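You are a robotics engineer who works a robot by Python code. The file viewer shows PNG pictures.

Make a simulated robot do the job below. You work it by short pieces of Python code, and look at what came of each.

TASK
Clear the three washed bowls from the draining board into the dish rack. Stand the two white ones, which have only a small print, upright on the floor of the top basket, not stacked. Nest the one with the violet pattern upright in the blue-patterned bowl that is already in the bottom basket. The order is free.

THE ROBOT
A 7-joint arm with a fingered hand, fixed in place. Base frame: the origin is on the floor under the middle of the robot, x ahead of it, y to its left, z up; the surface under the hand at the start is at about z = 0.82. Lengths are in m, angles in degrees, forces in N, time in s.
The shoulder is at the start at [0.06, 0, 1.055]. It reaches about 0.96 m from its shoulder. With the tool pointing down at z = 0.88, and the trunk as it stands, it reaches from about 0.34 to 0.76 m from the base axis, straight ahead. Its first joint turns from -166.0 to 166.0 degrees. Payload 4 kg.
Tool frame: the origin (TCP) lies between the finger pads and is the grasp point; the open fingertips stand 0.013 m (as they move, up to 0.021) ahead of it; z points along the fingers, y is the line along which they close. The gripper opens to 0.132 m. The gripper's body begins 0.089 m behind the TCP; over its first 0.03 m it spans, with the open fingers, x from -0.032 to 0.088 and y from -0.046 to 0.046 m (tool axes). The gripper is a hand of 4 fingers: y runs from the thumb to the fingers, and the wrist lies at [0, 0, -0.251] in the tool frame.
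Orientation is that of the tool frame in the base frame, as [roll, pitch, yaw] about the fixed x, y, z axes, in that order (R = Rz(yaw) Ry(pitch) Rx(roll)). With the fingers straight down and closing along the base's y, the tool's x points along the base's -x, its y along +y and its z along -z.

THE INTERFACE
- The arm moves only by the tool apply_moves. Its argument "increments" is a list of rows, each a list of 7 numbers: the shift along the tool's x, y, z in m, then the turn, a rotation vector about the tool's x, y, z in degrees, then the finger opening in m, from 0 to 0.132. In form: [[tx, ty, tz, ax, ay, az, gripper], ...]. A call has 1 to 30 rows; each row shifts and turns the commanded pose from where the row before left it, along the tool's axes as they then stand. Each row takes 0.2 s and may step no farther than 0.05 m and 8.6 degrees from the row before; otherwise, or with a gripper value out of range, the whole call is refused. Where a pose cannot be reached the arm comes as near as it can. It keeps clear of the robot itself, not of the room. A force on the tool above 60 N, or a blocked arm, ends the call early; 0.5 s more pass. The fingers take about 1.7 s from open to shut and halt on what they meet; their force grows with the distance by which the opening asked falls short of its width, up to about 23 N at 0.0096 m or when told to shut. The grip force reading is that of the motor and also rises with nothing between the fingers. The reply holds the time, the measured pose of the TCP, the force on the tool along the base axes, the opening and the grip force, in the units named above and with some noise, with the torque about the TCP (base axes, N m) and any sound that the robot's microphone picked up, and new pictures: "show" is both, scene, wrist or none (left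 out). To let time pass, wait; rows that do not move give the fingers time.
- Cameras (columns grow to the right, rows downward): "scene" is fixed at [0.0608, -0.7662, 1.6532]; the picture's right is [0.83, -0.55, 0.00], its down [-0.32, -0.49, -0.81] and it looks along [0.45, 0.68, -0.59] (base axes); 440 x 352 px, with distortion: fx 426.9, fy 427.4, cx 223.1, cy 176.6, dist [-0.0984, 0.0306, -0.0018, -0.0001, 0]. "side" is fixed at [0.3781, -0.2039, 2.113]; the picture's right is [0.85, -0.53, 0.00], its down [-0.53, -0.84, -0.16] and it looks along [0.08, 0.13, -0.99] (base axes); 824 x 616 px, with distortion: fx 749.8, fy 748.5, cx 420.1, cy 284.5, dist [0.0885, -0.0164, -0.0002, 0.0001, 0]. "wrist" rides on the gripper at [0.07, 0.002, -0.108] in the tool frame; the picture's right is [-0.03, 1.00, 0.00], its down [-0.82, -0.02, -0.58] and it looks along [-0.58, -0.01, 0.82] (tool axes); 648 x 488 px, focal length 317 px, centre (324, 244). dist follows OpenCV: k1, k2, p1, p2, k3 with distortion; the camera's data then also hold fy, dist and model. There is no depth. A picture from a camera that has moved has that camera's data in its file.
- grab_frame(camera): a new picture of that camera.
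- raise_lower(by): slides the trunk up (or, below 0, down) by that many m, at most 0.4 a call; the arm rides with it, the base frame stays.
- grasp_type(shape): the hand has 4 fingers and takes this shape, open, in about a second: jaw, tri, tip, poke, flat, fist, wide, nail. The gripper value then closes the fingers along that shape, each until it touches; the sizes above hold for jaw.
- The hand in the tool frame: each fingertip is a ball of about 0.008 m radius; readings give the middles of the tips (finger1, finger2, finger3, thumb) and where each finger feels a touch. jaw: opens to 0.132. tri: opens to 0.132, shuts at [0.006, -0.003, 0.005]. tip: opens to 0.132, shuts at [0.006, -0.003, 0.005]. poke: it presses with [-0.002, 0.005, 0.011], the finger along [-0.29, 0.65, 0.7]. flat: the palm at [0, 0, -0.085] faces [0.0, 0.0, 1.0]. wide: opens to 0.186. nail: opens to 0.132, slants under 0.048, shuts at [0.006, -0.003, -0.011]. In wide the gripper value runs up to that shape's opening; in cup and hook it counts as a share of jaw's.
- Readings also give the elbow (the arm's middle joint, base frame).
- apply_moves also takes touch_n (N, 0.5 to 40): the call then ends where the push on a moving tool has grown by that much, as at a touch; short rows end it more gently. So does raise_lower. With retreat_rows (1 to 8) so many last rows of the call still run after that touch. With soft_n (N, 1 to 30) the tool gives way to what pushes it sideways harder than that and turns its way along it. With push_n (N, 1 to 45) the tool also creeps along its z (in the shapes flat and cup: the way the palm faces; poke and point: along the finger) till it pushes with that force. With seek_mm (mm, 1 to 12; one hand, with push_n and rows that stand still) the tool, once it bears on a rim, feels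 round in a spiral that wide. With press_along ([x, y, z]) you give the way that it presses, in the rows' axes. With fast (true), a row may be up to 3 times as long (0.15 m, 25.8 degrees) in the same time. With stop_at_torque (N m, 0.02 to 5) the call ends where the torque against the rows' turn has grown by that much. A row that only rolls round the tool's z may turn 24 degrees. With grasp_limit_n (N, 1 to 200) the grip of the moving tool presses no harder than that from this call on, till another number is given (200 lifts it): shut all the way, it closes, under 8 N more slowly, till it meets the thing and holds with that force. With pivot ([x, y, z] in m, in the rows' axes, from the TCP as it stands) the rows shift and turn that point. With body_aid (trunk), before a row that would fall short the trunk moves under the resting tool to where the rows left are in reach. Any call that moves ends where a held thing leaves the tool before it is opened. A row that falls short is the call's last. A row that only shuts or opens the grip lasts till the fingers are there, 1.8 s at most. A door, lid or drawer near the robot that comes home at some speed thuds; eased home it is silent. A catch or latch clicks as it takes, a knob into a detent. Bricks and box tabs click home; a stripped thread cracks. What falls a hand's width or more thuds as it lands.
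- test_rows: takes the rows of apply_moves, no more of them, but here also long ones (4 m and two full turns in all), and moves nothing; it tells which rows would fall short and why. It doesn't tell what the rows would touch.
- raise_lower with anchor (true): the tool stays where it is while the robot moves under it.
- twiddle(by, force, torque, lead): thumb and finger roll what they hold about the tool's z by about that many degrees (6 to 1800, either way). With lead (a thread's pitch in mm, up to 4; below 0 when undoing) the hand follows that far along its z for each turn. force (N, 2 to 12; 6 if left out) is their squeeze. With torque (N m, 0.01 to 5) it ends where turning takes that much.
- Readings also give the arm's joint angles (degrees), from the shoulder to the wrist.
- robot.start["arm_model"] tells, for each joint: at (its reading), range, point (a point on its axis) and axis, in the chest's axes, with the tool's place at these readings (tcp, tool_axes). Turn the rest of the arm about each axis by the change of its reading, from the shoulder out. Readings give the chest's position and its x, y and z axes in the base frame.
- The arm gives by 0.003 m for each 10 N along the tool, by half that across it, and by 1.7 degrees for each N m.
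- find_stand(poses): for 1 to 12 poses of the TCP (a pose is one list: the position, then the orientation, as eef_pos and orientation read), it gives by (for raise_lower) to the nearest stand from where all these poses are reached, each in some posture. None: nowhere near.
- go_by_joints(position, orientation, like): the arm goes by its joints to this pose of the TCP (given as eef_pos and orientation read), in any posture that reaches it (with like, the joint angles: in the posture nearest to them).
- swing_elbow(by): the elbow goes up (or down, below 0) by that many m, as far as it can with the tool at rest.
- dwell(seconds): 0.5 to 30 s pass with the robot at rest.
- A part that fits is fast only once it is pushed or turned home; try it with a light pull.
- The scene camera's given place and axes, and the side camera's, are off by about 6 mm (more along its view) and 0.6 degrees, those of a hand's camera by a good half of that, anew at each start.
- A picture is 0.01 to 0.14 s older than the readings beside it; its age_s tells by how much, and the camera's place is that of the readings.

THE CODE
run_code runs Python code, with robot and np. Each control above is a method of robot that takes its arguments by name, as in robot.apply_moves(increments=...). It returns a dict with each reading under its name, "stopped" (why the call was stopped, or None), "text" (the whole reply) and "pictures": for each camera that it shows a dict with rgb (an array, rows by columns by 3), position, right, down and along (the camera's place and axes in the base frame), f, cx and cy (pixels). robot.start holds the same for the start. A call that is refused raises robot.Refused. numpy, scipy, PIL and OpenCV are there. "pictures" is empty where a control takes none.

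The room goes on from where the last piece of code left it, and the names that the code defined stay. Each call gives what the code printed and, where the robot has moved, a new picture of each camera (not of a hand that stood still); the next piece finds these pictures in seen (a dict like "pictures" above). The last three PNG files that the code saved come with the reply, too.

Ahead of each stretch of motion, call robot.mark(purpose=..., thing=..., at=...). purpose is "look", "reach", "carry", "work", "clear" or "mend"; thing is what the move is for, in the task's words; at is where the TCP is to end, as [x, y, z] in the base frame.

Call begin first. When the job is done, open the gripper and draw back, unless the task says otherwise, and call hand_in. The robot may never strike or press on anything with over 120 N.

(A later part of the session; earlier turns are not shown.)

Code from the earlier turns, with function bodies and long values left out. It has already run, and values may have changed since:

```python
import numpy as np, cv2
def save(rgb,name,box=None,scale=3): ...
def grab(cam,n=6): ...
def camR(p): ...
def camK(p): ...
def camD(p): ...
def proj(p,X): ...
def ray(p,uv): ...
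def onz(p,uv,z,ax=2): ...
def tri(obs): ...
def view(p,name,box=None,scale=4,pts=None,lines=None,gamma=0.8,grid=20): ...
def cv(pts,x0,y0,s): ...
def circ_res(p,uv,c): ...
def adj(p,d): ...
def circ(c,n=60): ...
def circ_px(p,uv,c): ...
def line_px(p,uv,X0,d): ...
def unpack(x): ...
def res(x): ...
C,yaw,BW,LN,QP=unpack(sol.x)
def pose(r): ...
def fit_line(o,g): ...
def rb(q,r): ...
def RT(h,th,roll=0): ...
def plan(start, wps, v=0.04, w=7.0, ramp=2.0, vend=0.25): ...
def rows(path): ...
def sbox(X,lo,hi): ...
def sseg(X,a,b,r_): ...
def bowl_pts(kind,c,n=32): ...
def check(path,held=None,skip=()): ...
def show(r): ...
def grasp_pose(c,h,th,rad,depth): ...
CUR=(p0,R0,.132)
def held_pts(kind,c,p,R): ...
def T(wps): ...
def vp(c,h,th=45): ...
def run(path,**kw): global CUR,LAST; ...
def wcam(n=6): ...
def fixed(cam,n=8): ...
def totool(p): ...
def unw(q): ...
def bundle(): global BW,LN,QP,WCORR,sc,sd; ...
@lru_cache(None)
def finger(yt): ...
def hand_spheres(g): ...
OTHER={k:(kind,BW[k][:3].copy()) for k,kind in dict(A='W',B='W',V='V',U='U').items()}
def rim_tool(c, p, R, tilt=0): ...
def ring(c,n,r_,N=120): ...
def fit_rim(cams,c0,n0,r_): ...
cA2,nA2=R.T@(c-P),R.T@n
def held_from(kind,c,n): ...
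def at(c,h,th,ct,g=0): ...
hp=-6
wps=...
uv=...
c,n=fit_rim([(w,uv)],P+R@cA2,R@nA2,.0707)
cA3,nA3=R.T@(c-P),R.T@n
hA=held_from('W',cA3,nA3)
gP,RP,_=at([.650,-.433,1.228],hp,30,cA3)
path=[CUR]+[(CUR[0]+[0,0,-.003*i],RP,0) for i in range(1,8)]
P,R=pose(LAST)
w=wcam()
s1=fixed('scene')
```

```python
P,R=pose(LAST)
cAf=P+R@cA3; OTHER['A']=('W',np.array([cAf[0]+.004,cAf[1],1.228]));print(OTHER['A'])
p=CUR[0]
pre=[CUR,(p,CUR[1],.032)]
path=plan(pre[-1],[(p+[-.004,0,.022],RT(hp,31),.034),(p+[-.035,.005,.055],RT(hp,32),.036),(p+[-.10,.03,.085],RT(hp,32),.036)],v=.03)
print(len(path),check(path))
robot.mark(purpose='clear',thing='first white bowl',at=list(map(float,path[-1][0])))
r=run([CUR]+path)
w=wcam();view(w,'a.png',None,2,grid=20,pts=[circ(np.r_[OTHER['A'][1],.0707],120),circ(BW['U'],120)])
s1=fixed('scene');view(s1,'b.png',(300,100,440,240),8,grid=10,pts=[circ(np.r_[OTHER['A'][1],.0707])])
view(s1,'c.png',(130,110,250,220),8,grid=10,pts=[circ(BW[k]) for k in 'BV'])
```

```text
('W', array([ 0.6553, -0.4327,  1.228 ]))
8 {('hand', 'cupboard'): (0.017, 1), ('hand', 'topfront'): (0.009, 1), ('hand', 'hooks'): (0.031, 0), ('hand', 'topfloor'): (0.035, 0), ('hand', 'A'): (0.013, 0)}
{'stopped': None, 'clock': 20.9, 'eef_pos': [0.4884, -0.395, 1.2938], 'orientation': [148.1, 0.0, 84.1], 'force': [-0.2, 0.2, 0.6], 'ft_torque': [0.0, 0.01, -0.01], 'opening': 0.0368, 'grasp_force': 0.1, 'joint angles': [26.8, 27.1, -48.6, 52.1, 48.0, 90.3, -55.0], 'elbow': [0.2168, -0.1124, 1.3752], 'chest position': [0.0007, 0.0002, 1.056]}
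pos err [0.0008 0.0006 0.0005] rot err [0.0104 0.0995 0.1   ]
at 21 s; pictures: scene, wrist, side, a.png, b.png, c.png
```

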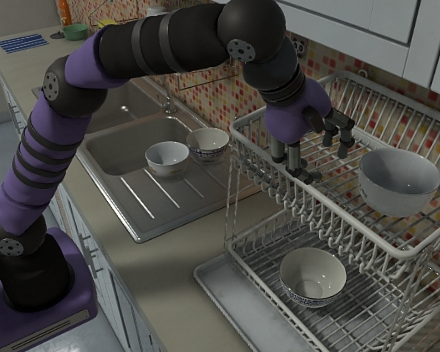

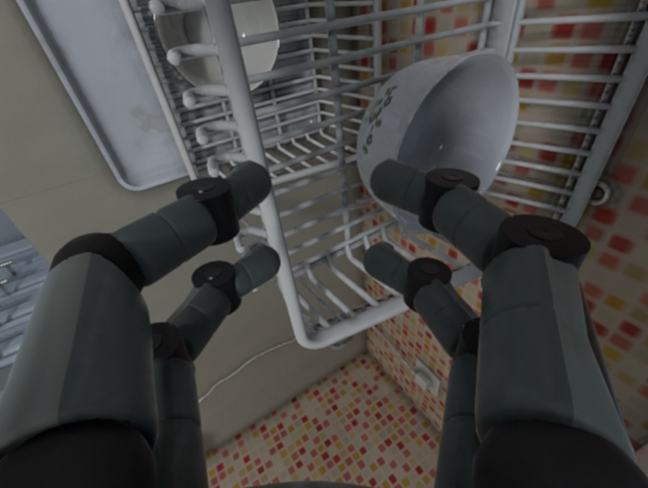

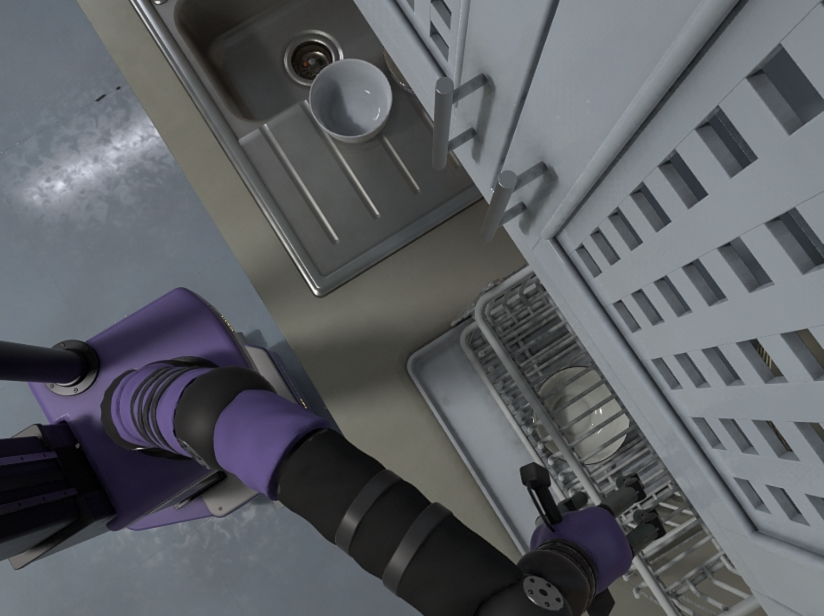

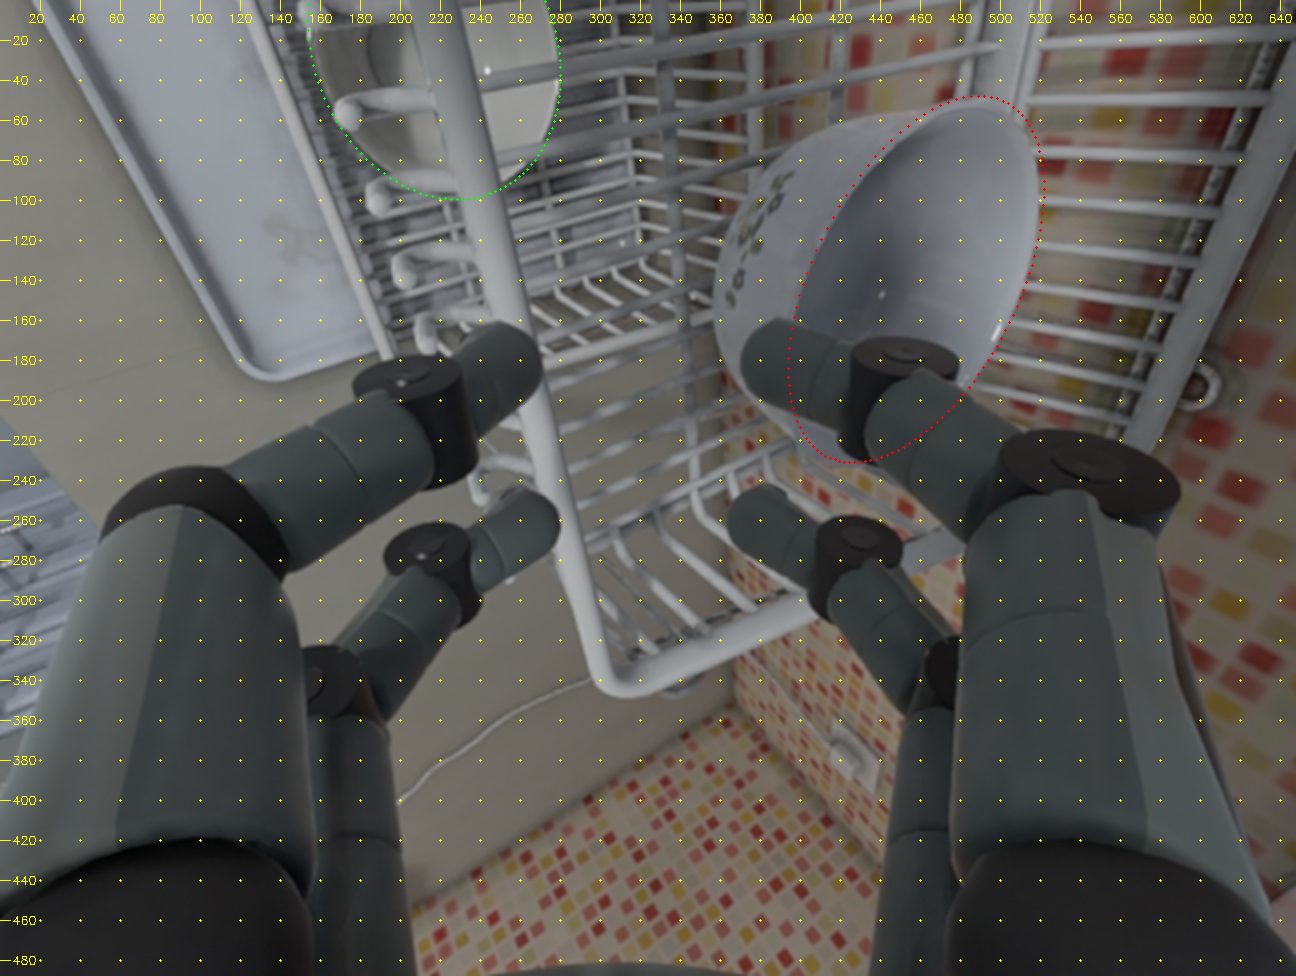

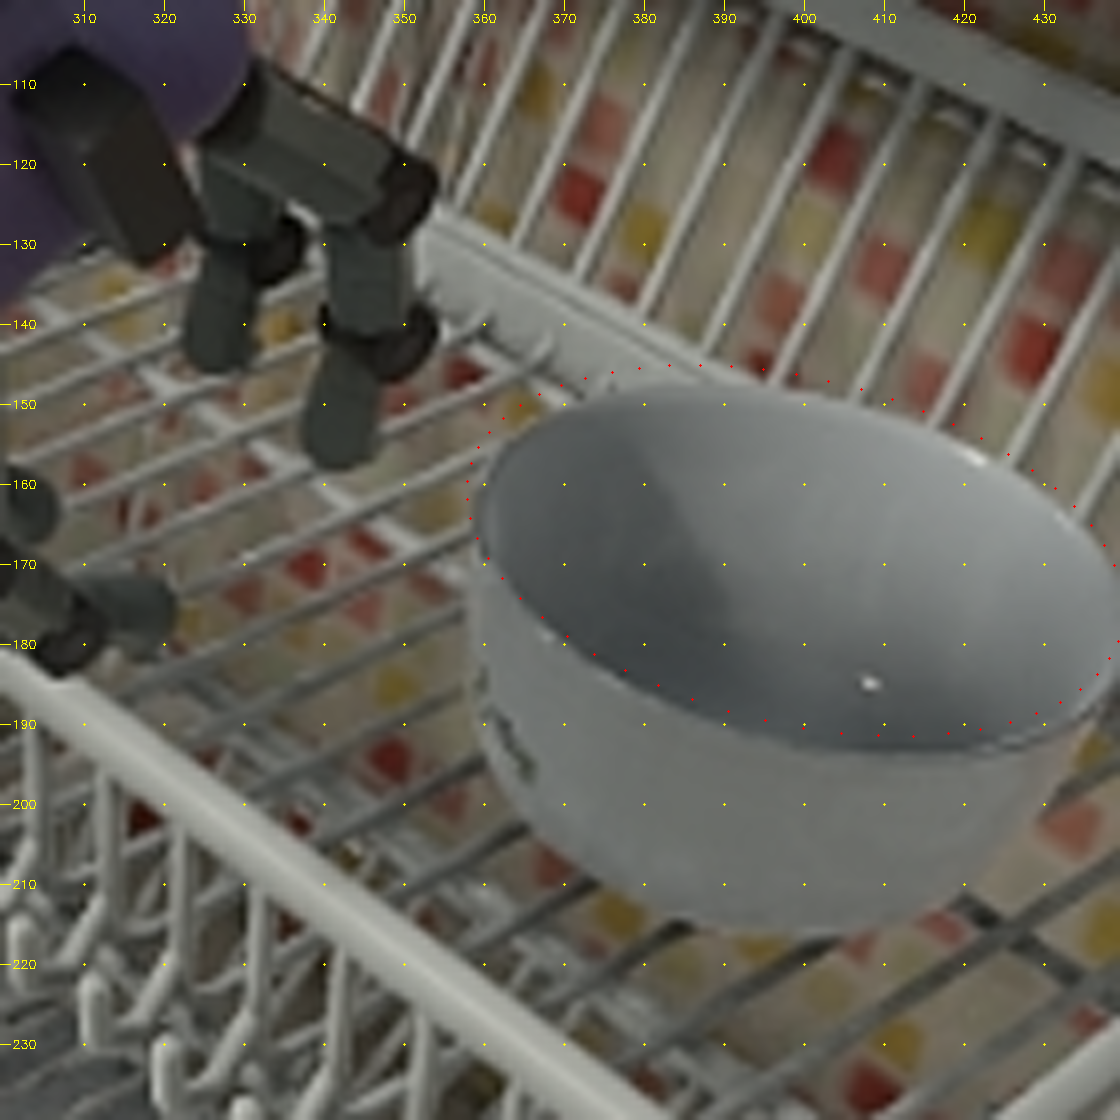

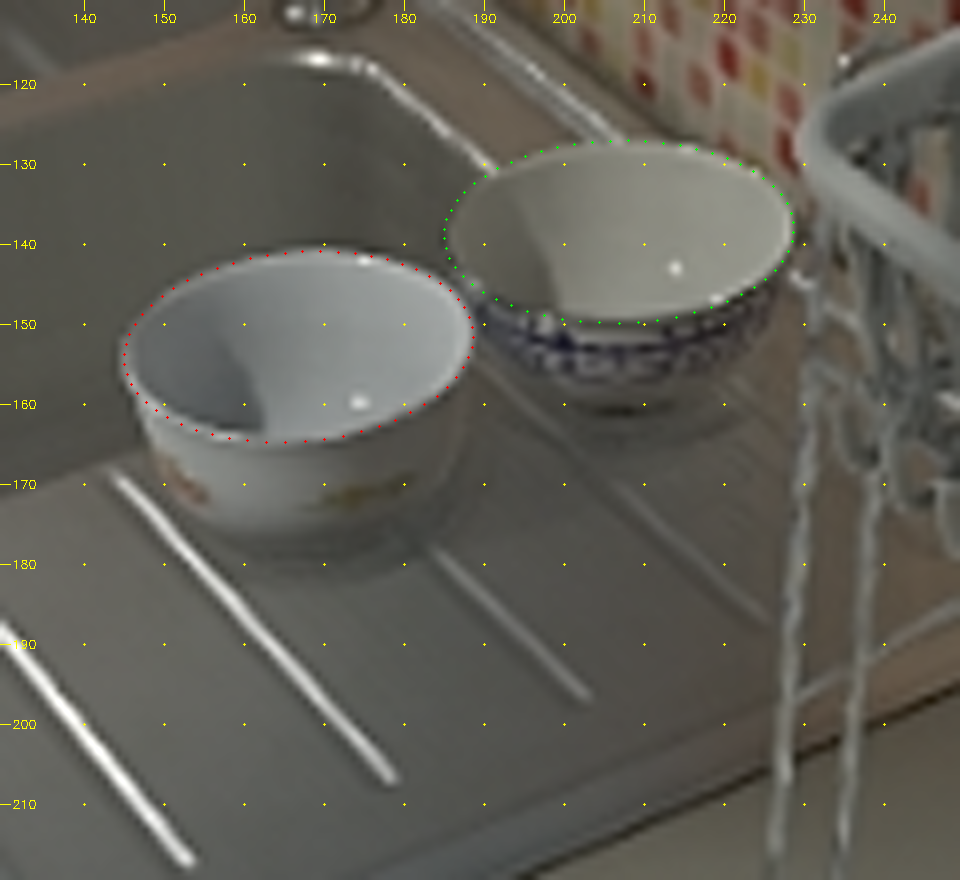

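```python
OTHER['A']=('W',np.array([.6545,-.4335,1.2245]))
gB,RB=grasp_pose(BW['B'],15,31,.0660,.018)
wps=[(np.array([.435,-.17,1.285]),RT(0,32),.036),(np.array([.425,.05,1.19]),RT(8,31),.036),(gB+[-.02,-.02,.13],RB,.036),(gB+[-.003,-.001,.045],RB,.036),(gB,RB,.032)]
path=plan(CUR,wps,v=.044,ramp=3,vend=.12);print(len(path),check(path));print(np.round([np.linalg.norm(r_[:3]) for r_ in rows(path)],3))
t=robot.test_rows(increments=rows(path))['text'];print(t)
if 'every row' in t and len(path)<=31:
    robot.mark(purpose='reach',thing='second white bowl',at=list(map(float,gB)))
    r=run(path)
    w=wcam();view(w,'a.png',None,2,grid=20,pts=[circ(BW[k],120) for k in 'BV'])
```

```text
25 {('hand', 'topfront'): (0.041, 0), ('hand', 'legL'): (0.043, 8), ('hand', 'B'): (0.011, 22), ('hand', 'counter'): (0.033, 23)}
[0.011 0.022 0.033 0.042 0.044 0.044 0.044 0.044 0.044 0.044 0.044 0.044 0.044 0.044 0.044 0.044 0.044 0.044 0.044 0.043 0.036 0.027 0.018 0.01 ]
every row is in reach
fingertips at the last pose, as now bent (base frame): [[0.512, 0.309, 0.886], [0.521, 0.274, 0.886], [0.478, 0.263, 0.86], [0.469, 0.299, 0.86]]
{'stopped': None, 'clock': 26.4, 'eef_pos': [0.4916, 0.2861, 0.8764], 'orientation': [149.4, 0.1, 105.0], 'force': [-3.9, -0.8, 1.2], 'ft_torque': [-0.01, 0.01, 0.0], 'opening': 0.0259, 'grasp_force': 1.9, 'joint angles': [-46.9, 28.0, -8.8, 123.3, -83.2, 8.6, 106.1], 'elbow': [0.2074, 0.1465, 1.3627], 'chest position': [0.0002, 0.0002, 1.0556]}
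pos err [-0.0001 -0.0002 -0.0013] rot err [-0.2001  0.3605 -0.0003]
at 26 s; pictures: scene, wrist, side, a.png
```

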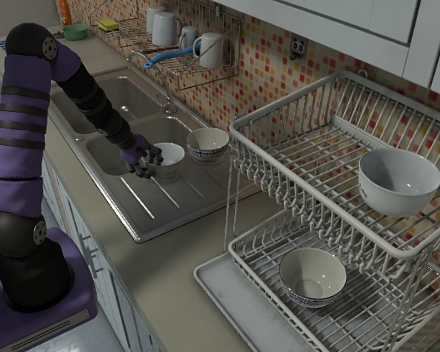

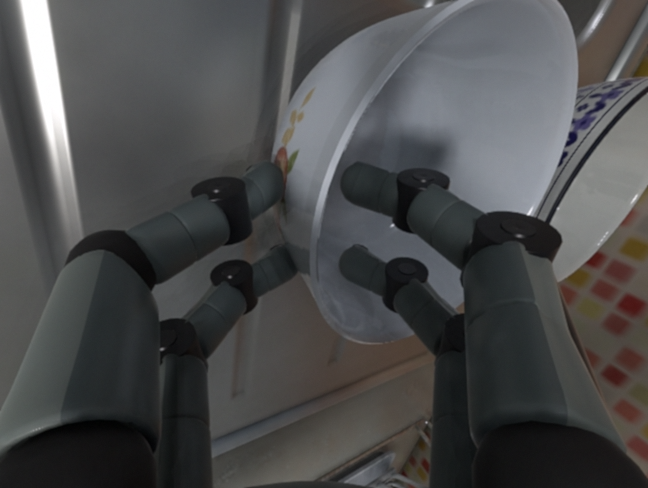

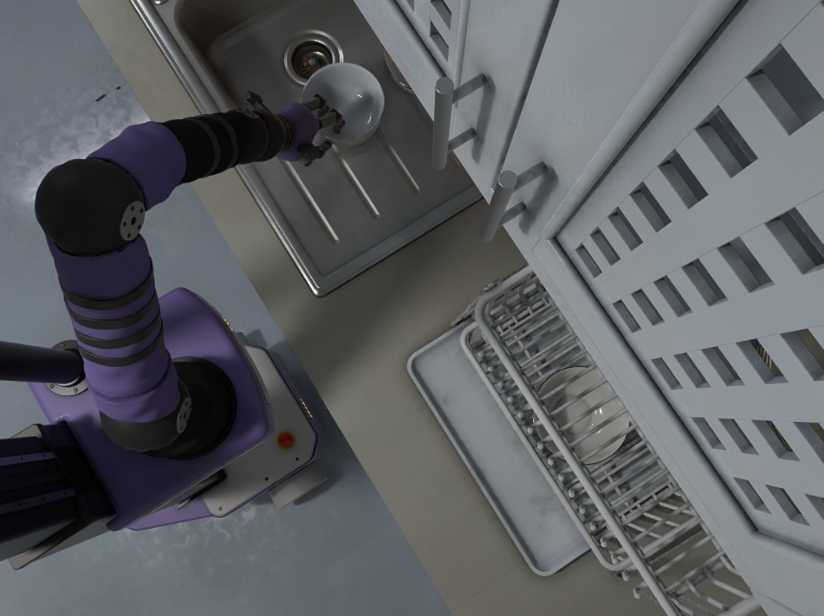

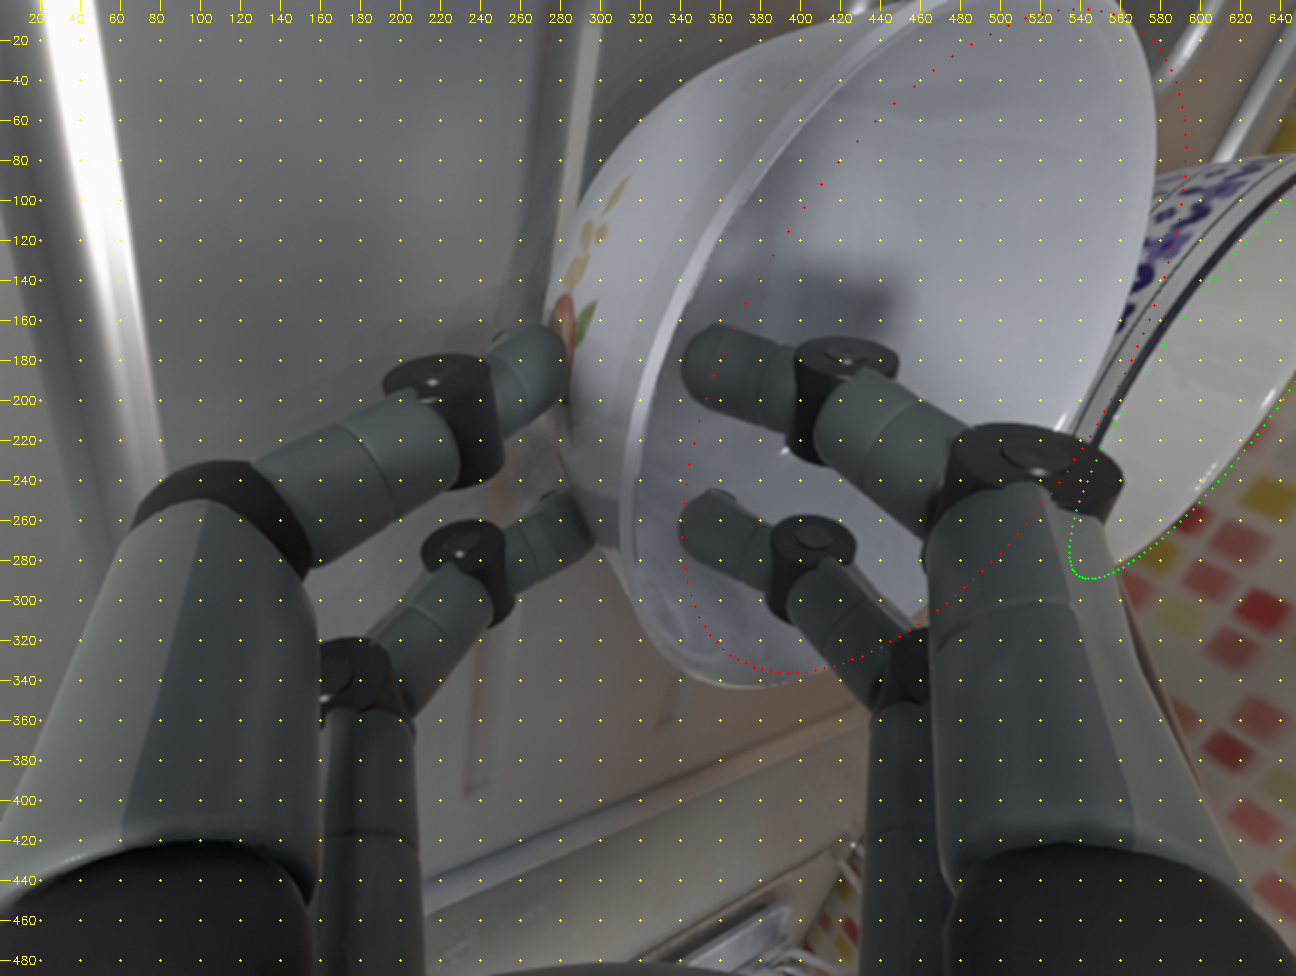

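```python
print(LAST['text'])
P,R=pose(LAST)
s1=fixed('scene');d1=fixed('side')
view(w,'a.png',(260,0,620,380),3.3,grid=20)
view(d1,'b.png',(270,40,430,180),7,grid=10,pts=[circ(BW[k]) for k in 'BV'])
view(s1,'c.png',(110,110,250,200),9,grid=10,pts=[circ(BW[k]) for k in 'BV'])
```

```text
clock: 26.4
eef_pos: [0.4916, 0.2861, 0.8764]
orientation: [149.4, 0.1, 105.0]
force: [-3.9, -0.8, 1.2]
ft_torque: [-0.01, 0.01, 0.0]
opening: 0.0259
grasp_force: 1.9
shape: jaw
fingertips: [[0.0179, 0.0147, 0.0033], [-0.018, 0.0151, 0.0032], [-0.0181, -0.0179, 0.0041], [0.0188, -0.0196, 0.0036]]
touch: [-, -, [-0.0163, -0.0123, 0.0057], [0.0176, -0.0139, 0.0065]]
joint angles: [-46.9, 28.0, -8.8, 123.3, -83.2, 8.6, 106.1]
elbow: [0.2074, 0.1465, 1.3627]
joints allow a turn about the tool's z of: [230.0, -280.0]
trunk travel left (down, up): [-0.5, 0.09]
chest position: [0.0002, 0.0002, 1.0556]
chest axes: [[1.0, -0.0001, 0.0002], [0.0001, 1.0, 0.0], [-0.0002, 0.0, 1.0]]
at 26 s; pictures: a.png, b.png, c.png
```

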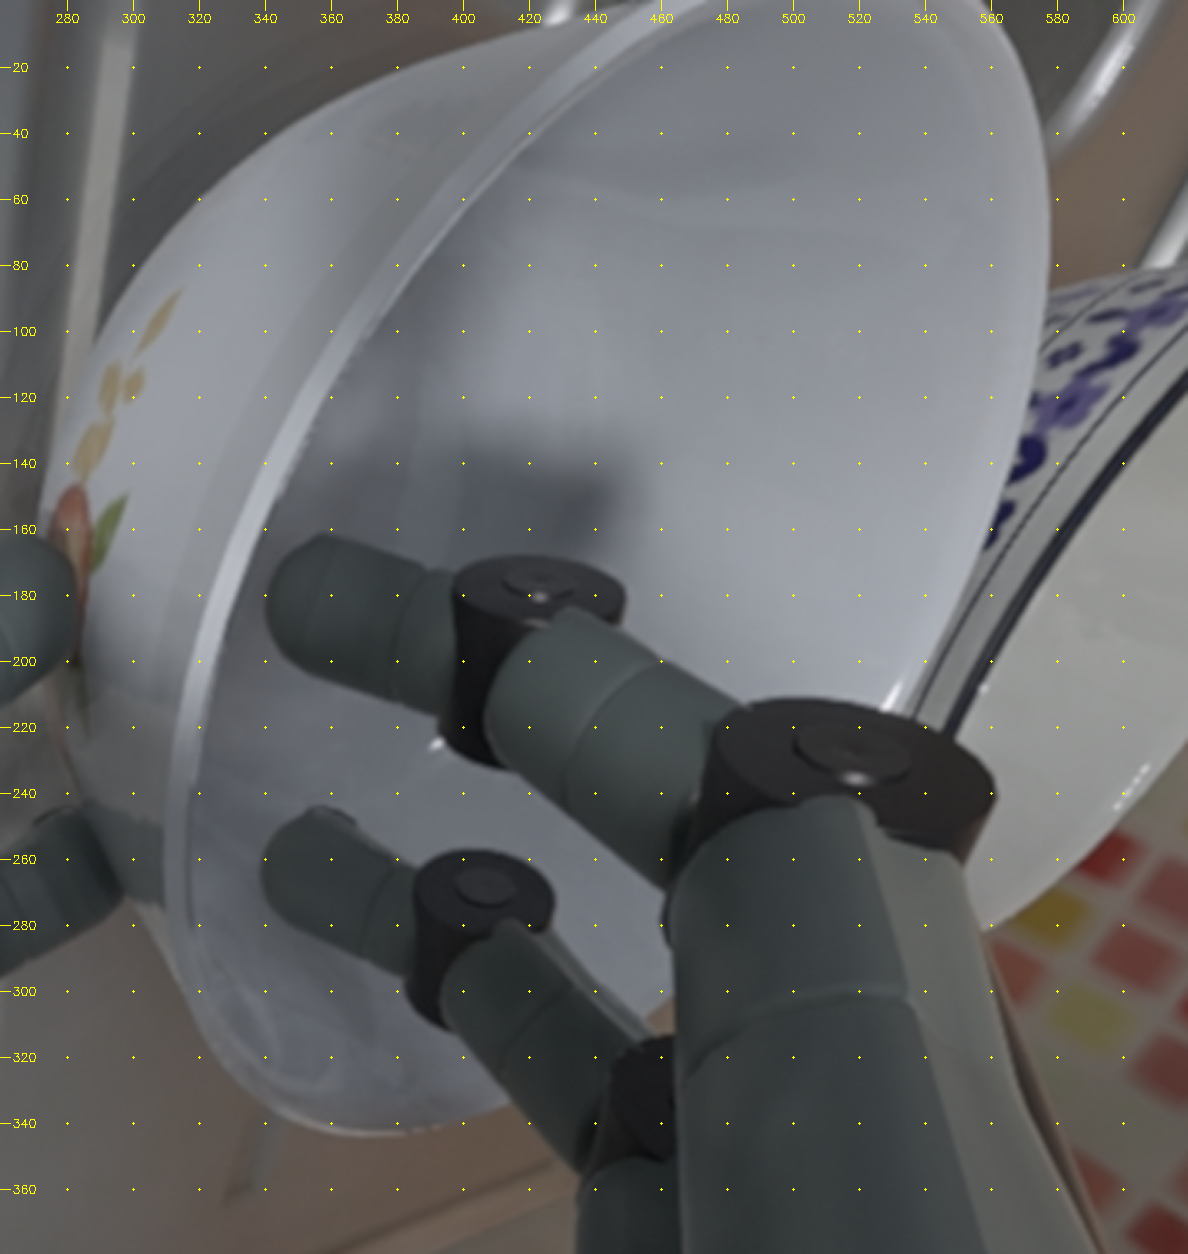

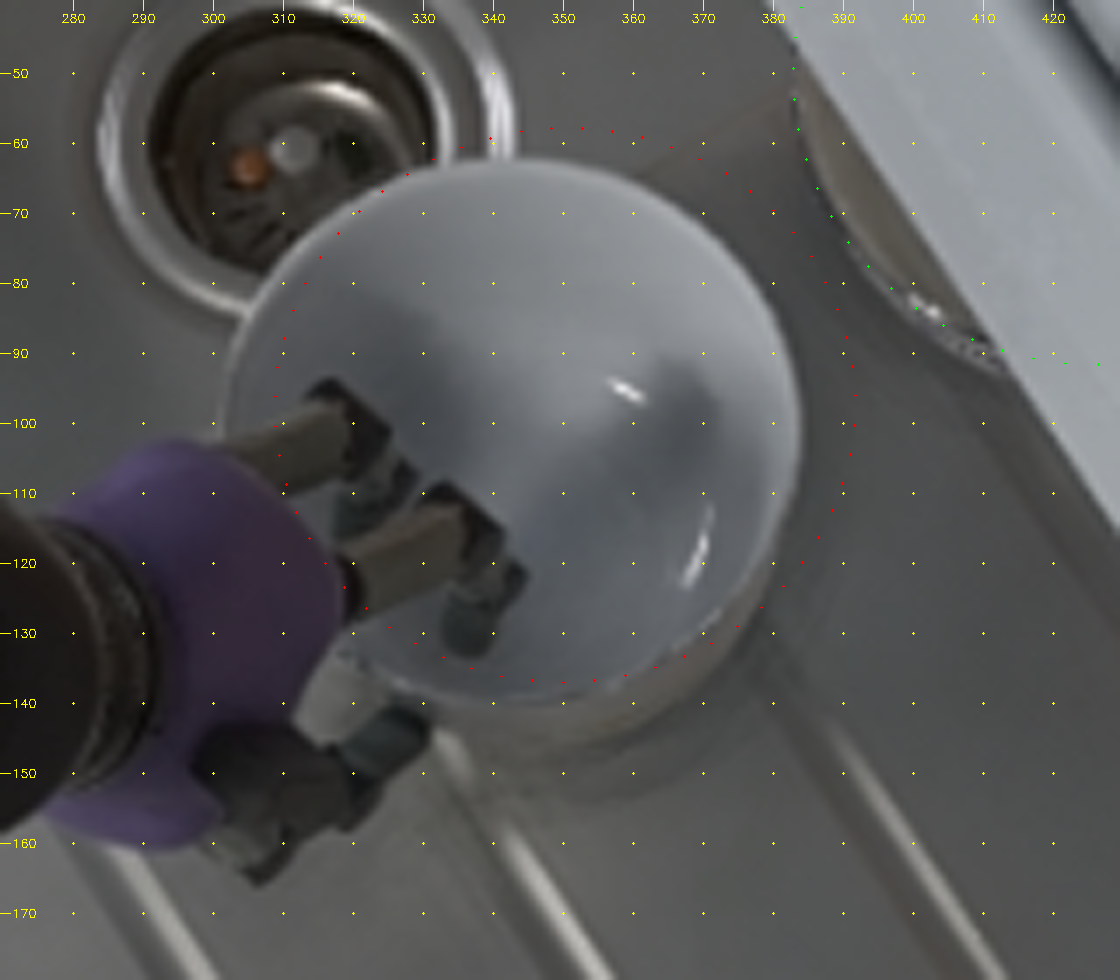

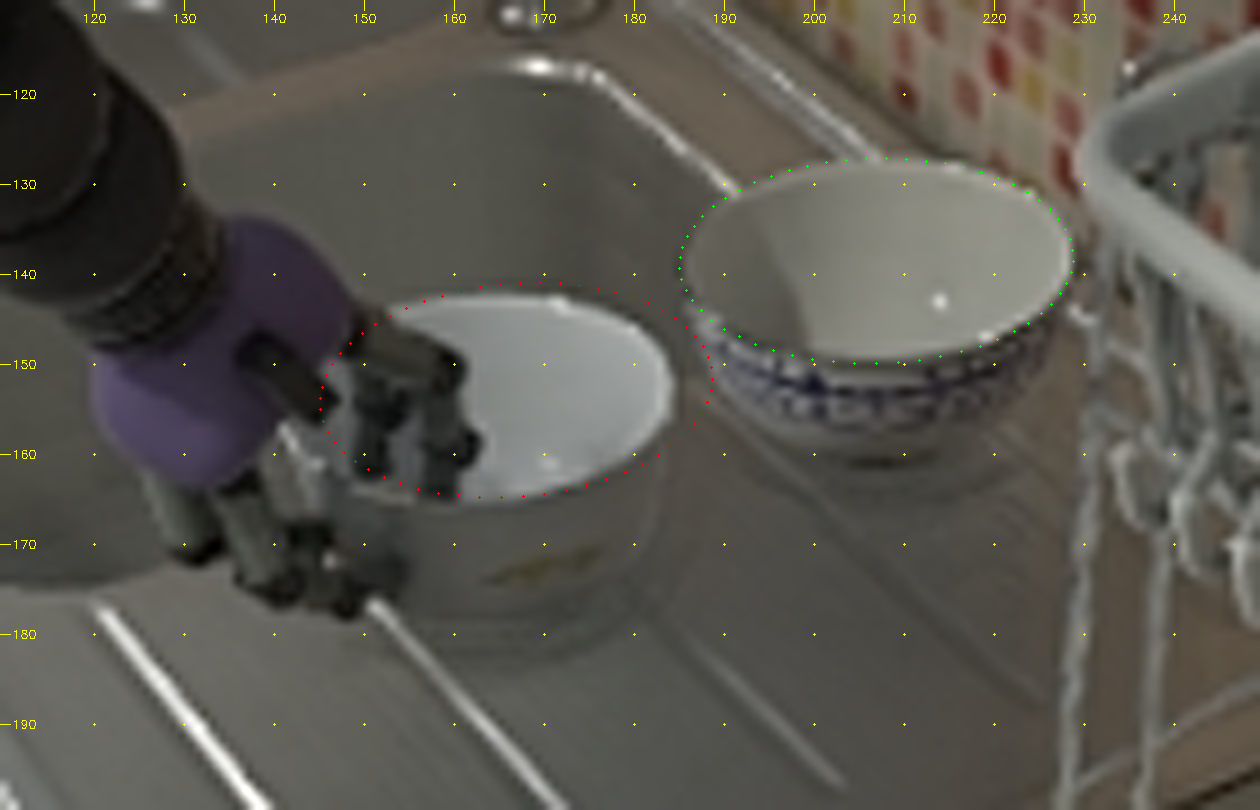

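```python
uw=cv([(630,5),(540,75),(430,190),(340,320),(260,450),(200,610),(168,780),(165,890),(190,1000),(245,1085),(310,1125),(380,1136),(480,1112),(915,690),(975,565),(1025,420),(1049,270),(1045,140),(1005,30)],260,0,3.3)
ud=cv([(222,420),(245,325),(320,225),(420,170),(520,157),(640,185),(740,260),(795,370),(795,480),(745,595),(660,670),(540,703),(440,698)],270,40,7)
us=cv([(400,305),(480,293),(560,298),(640,330),(674,380),(650,440),(570,485),(480,502),(390,497)],110,110,9)
c,n=fit_rim([(w,uw),(d1,ud),(s1,us)],BW['B'][:3]+[-.012,0,0],np.array([0,0,1.]),.0707)
c,n=fit_rim([(w,uw)],BW['B'][:3]+[-.012,0,0],np.array([0,0,1.]),.0707)
print(R.T@(c-P),R.T@n, cA2,nA2)
```

```text
rim centre [0.5415 0.3052 0.8961] normal [0.017  0.0165 0.9997] tilt 1.4 rms 0.43
rim centre [0.5415 0.3052 0.8961] normal [0.0171 0.0173 0.9997] tilt 1.4 rms 0.5
[0.0055 0.0558 0.0101] [ 0.0105  0.527  -0.8498] [0.0003 0.0635 0.0149] [ 0.0109  0.4793 -0.8776]
at 26 s; pictures: none, as the robot has not moved
```

```python
BW['B']=np.array([.5415,.3052,.8961,.0707]);OTHER['B']=('W',BW['B'][:3])
gB,RB=grasp_pose(BW['B'],15,31,.0650,.019)
robot.mark(purpose='mend',thing='second white bowl',at=list(map(float,gB)))
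path=[CUR,((CUR[0]+gB)/2,RB,.032),(gB,RB,.032),(gB,RB,0.),(gB,RB,0.)]
r=run(path);print(r['fingertips'],r.get('touch'))
P,R=pose(LAST)
w=wcam();view(w,'a.png',(260,0,620,380),3.3,grid=20,pts=[circ(BW[k],120) for k in 'BV'])
```

```text
{'stopped': 'stopped in row 2: the held thing left the tool; the commanded pose is now the measured one', 'clock': 27.2, 'eef_pos': [0.4898, 0.2864, 0.877], 'orientation': [149.2, 0.3, 105.0], 'force': [-0.7, -0.2, 0.2], 'ft_torque': [-0.01, 0.02, 0.06], 'opening': 0.033, 'grasp_force': 0.1, 'joint angles': [-47.6, 28.1, -9.4, 123.4, -84.4, 8.6, 107.6], 'elbow': [0.2035, 0.1497, 1.3634], 'chest position': [0.0004, 0.0003, 1.0556]}
clock: 27.2
eef_pos: [0.4898, 0.2864, 0.877]
orientation: [149.2, 0.3, 105.0]
force: [-0.7, -0.2, 0.2]
ft_torque: [-0.01, 0.02, 0.06]
opening: 0.033
grasp_force: 0.1
shape: jaw
fingertips: [[0.0177, 0.0237, 0.0047], [-0.0176, 0.0246, 0.0047], [-0.0179, -0.0242, 0.005], [0.0189, -0.0239, 0.0053]]
joint angles: [-47.6, 28.1, -9.4, 123.4, -84.4, 8.6, 107.6]
elbow: [0.2035, 0.1497, 1.3634]
joints allow a turn about the tool's z of: [230.0, -280.0]
trunk travel left (down, up): [-0.5, 0.09]
chest position: [0.0004, 0.0003, 1.0556]
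chest axes: [[1.0, -0.0001, 0.0001], [0.0001, 1.0, -0.0001], [-0.0001, 0.0001, 1.0]]
stopped in row 2: the held thing left the tool; the commanded pose is now the measured one
pos err [ 0.0111 -0.002  -0.0001] rot err [-0.3415  0.1155 -0.0005]
[[0.0177, 0.0237, 0.0047], [-0.0176, 0.0246, 0.0047], [-0.0179, -0.0242, 0.005], [0.0189, -0.0239, 0.0053]] None
at 27 s; pictures: scene, wrist, side, a.png
```

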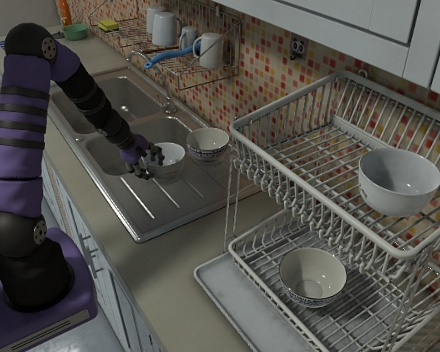

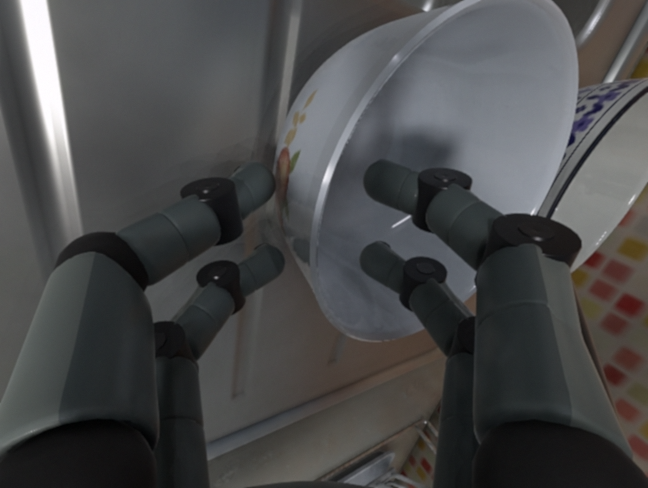

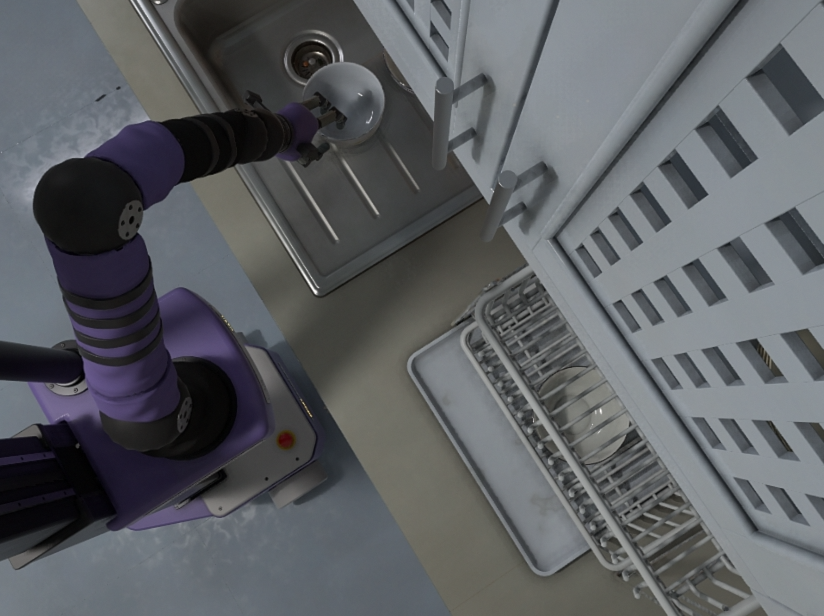

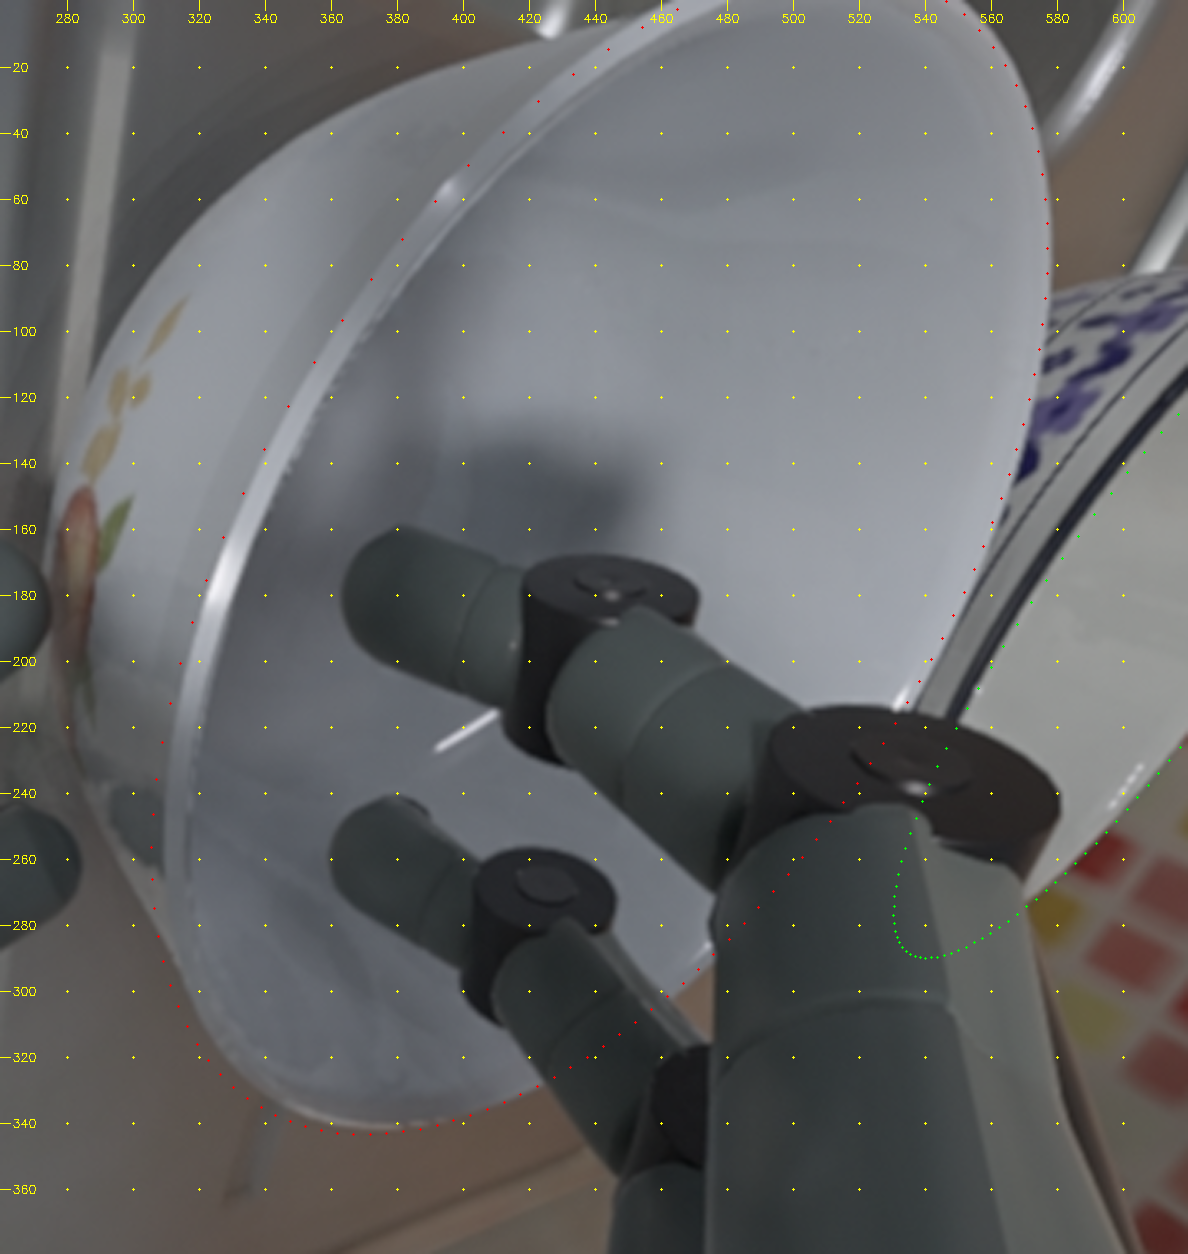

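```python
CUR=(CUR[0],CUR[1],.032)
gB,RB=grasp_pose([.5418,.3047,.8961],15,31,.0648,.019)
robot.mark(purpose='mend',thing='second white bowl',at=list(map(float,gB)))
path=[CUR,((CUR[0]+gB)/2,RB,.032),(gB,RB,.032),(gB,RB,0.),(gB,RB,0.)]
r=run(path);print(r['fingertips'],r.get('touch'))
P,R=pose(LAST)
w=wcam();view(w,'a.png',(260,0,620,380),3.3,grid=20,pts=[circ(BW[k],120) for k in 'BV'])
```

```text
{'stopped': None, 'clock': 30.2, 'eef_pos': [0.4797, 0.2872, 0.8762], 'orientation': [149.3, -0.1, 104.9], 'force': [0.7, 0.0, 0.7], 'ft_torque': [-0.04, 0.14, -0.01], 'opening': 0.0002, 'grasp_force': 22.8, 'joint angles': [-49.8, 27.5, -10.8, 125.0, -89.4, 8.1, 113.9], 'elbow': [0.1977, 0.1517, 1.3681], 'chest position': [0.0007, 0.0004, 1.0556]}
pos err [ 0.0005 -0.0007 -0.0009] rot err [ 0.0192  0.3156 -0.0997]
[[0.0178, 0.0095, 0.0055], [-0.017, 0.0077, 0.0052], [-0.0179, -0.007, 0.005], [0.0197, -0.004, 0.0034]] [[0.0205, 0.0055, 0.0043], [-0.0203, 0.0033, 0.0027], [-0.0152, -0.0032, 0.0095], [0.0181, 0.0004, 0.0047]]
at 30 s; pictures: scene, wrist, side, a.png
```

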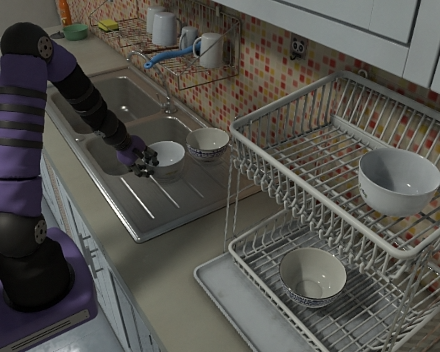

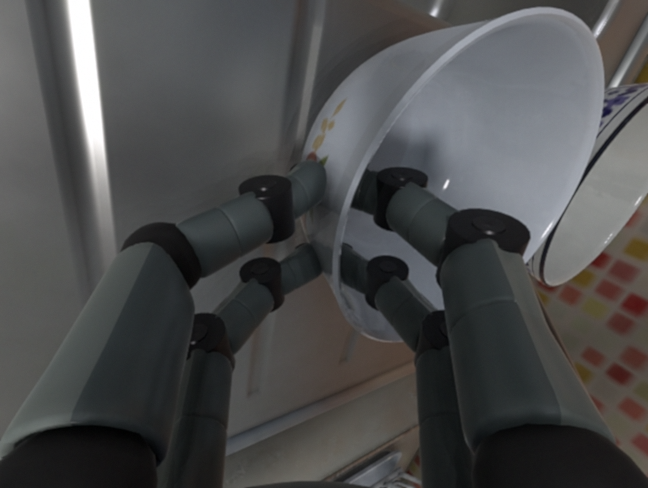

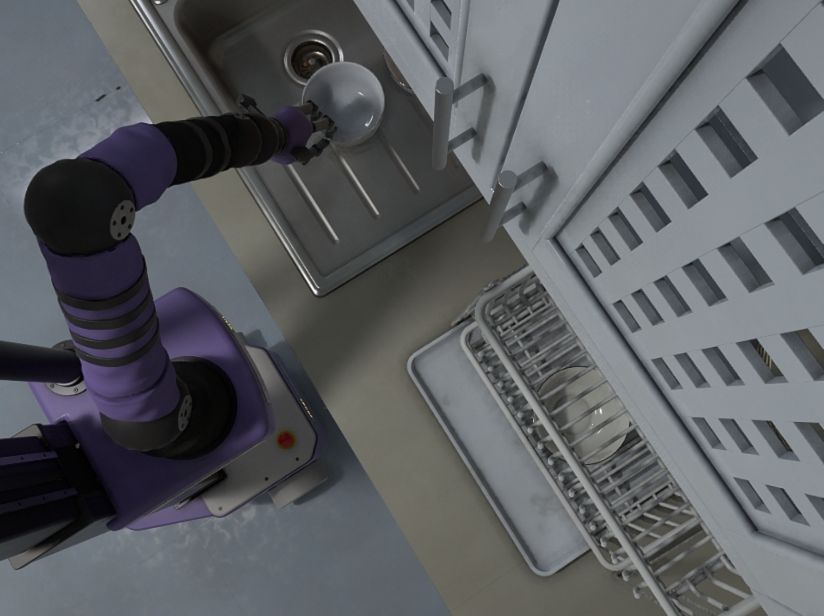

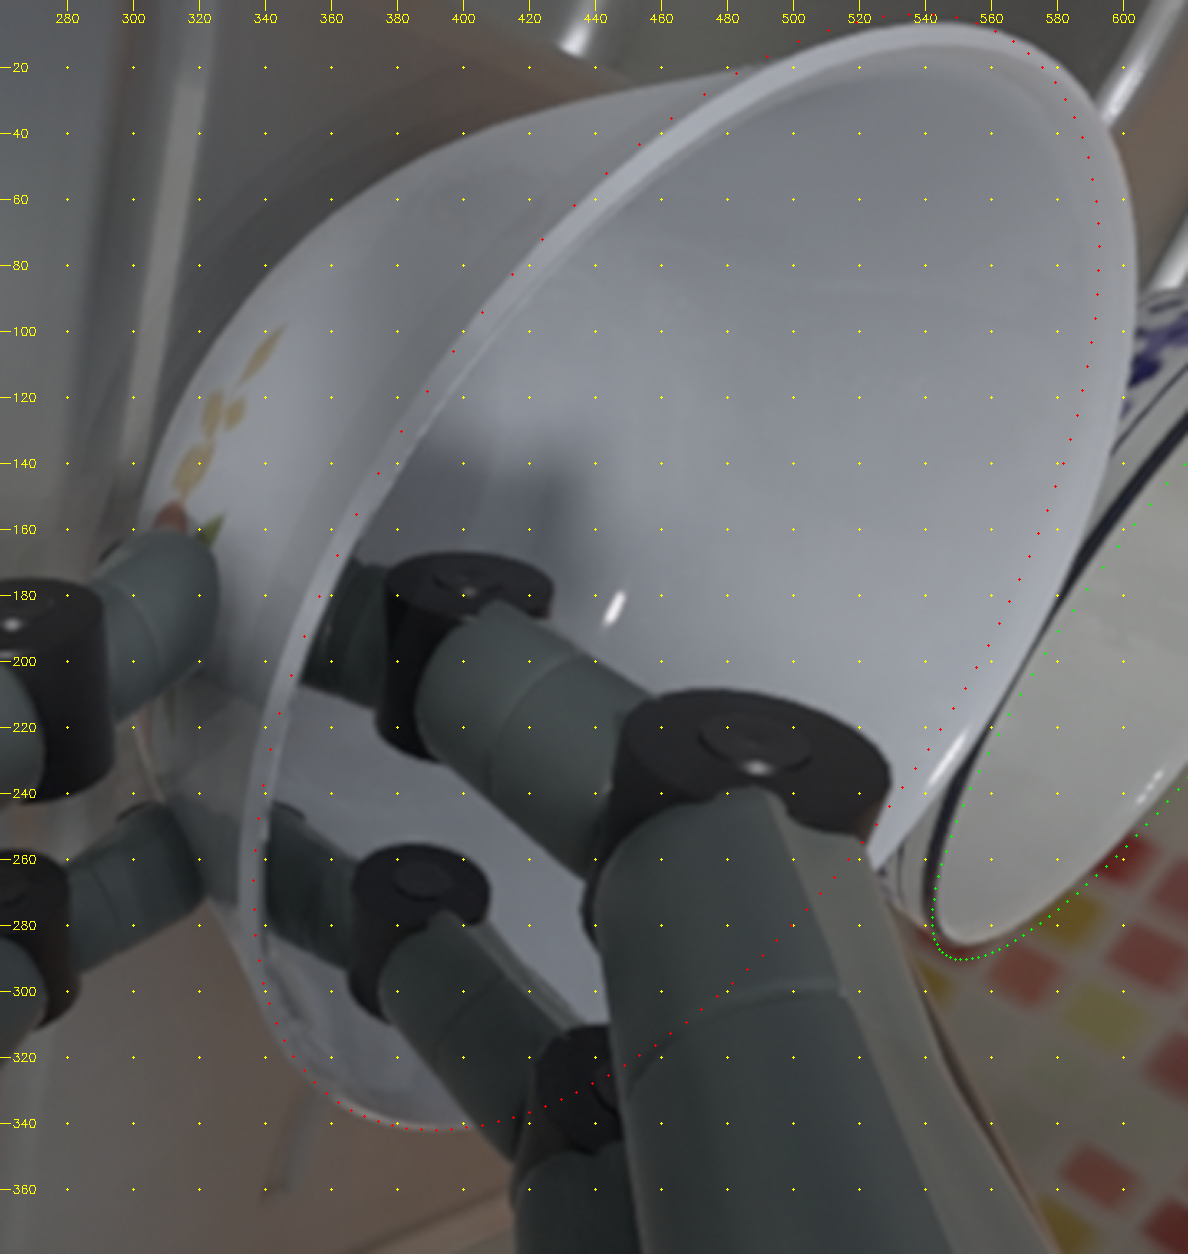

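```python
uw=cv([(940,22),(820,45),(720,90),(600,180),(470,320),(370,465),(290,625),(245,790),(238,920),(270,1040),(340,1110),(430,1130),(890,845),(980,730),(1060,590),(1115,440),(1137,270),(1120,150),(1070,70),(1010,33)],260,0,3.3)
c,n=fit_rim([(w,uw)],BW['B'][:3],np.array([0,0,1.]),.0707);cB,nB=R.T@(c-P),R.T@n;print(cB,nB,'level at lean',np.degrees(np.arctan2(nB[1],-nB[2])))
hB=held_from('W',cB,nB)
hp=-3
gP,RP,_=at([.650,-.2555,1.226],hp,30,cB)
wps=[(gB+[-.003,-.003,.04],RB,0),(np.array([.435,.17,1.15]),RT(8,31),0),(np.array([.405,0.0,1.305]),RT(2,32),0),(np.array([.44,-.17,1.315]),RT(hp,32),0),(gP+[-.085,.006,.097],RT(hp,32),0)]
path=plan(CUR,wps,v=.038,ramp=3,vend=.15);print(gP,len(path),check(path,hB,skip='B'))
t=robot.test_rows(increments=rows(path))['text'];print(t)
```

```text
rim centre [0.5408 0.3044 0.8979] normal [-0.0517 -0.0208  0.9984] tilt 3.2 rms 0.48
[0.0009 0.0656 0.0137] [-0.0051  0.4622 -0.8867] level at lean 27.531127012670844
[ 0.5864 -0.2531  1.2051] 26 {('hand', 'counter'): (0.041, 0), ('bowl', 'counter'): (0.005, 0), ('bowl', 'V'): (0.027, 0), ('bowl', 'mugs'): (0.044, 5), ('bowl', 'legL'): (0.02, 17), ('bowl', 'topfront'): (0.027, 22), ('bowl', 'topL'): (0.032, 20), ('hand', 'cupboard'): (0.048, 24)}
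every row is in reach
fingertips at the last pose, as now bent (base frame): [[0.513, -0.23, 1.302], [0.51, -0.266, 1.301], [0.498, -0.265, 1.293], [0.502, -0.229, 1.296]]
at 30 s; pictures: scene, wrist, side
```

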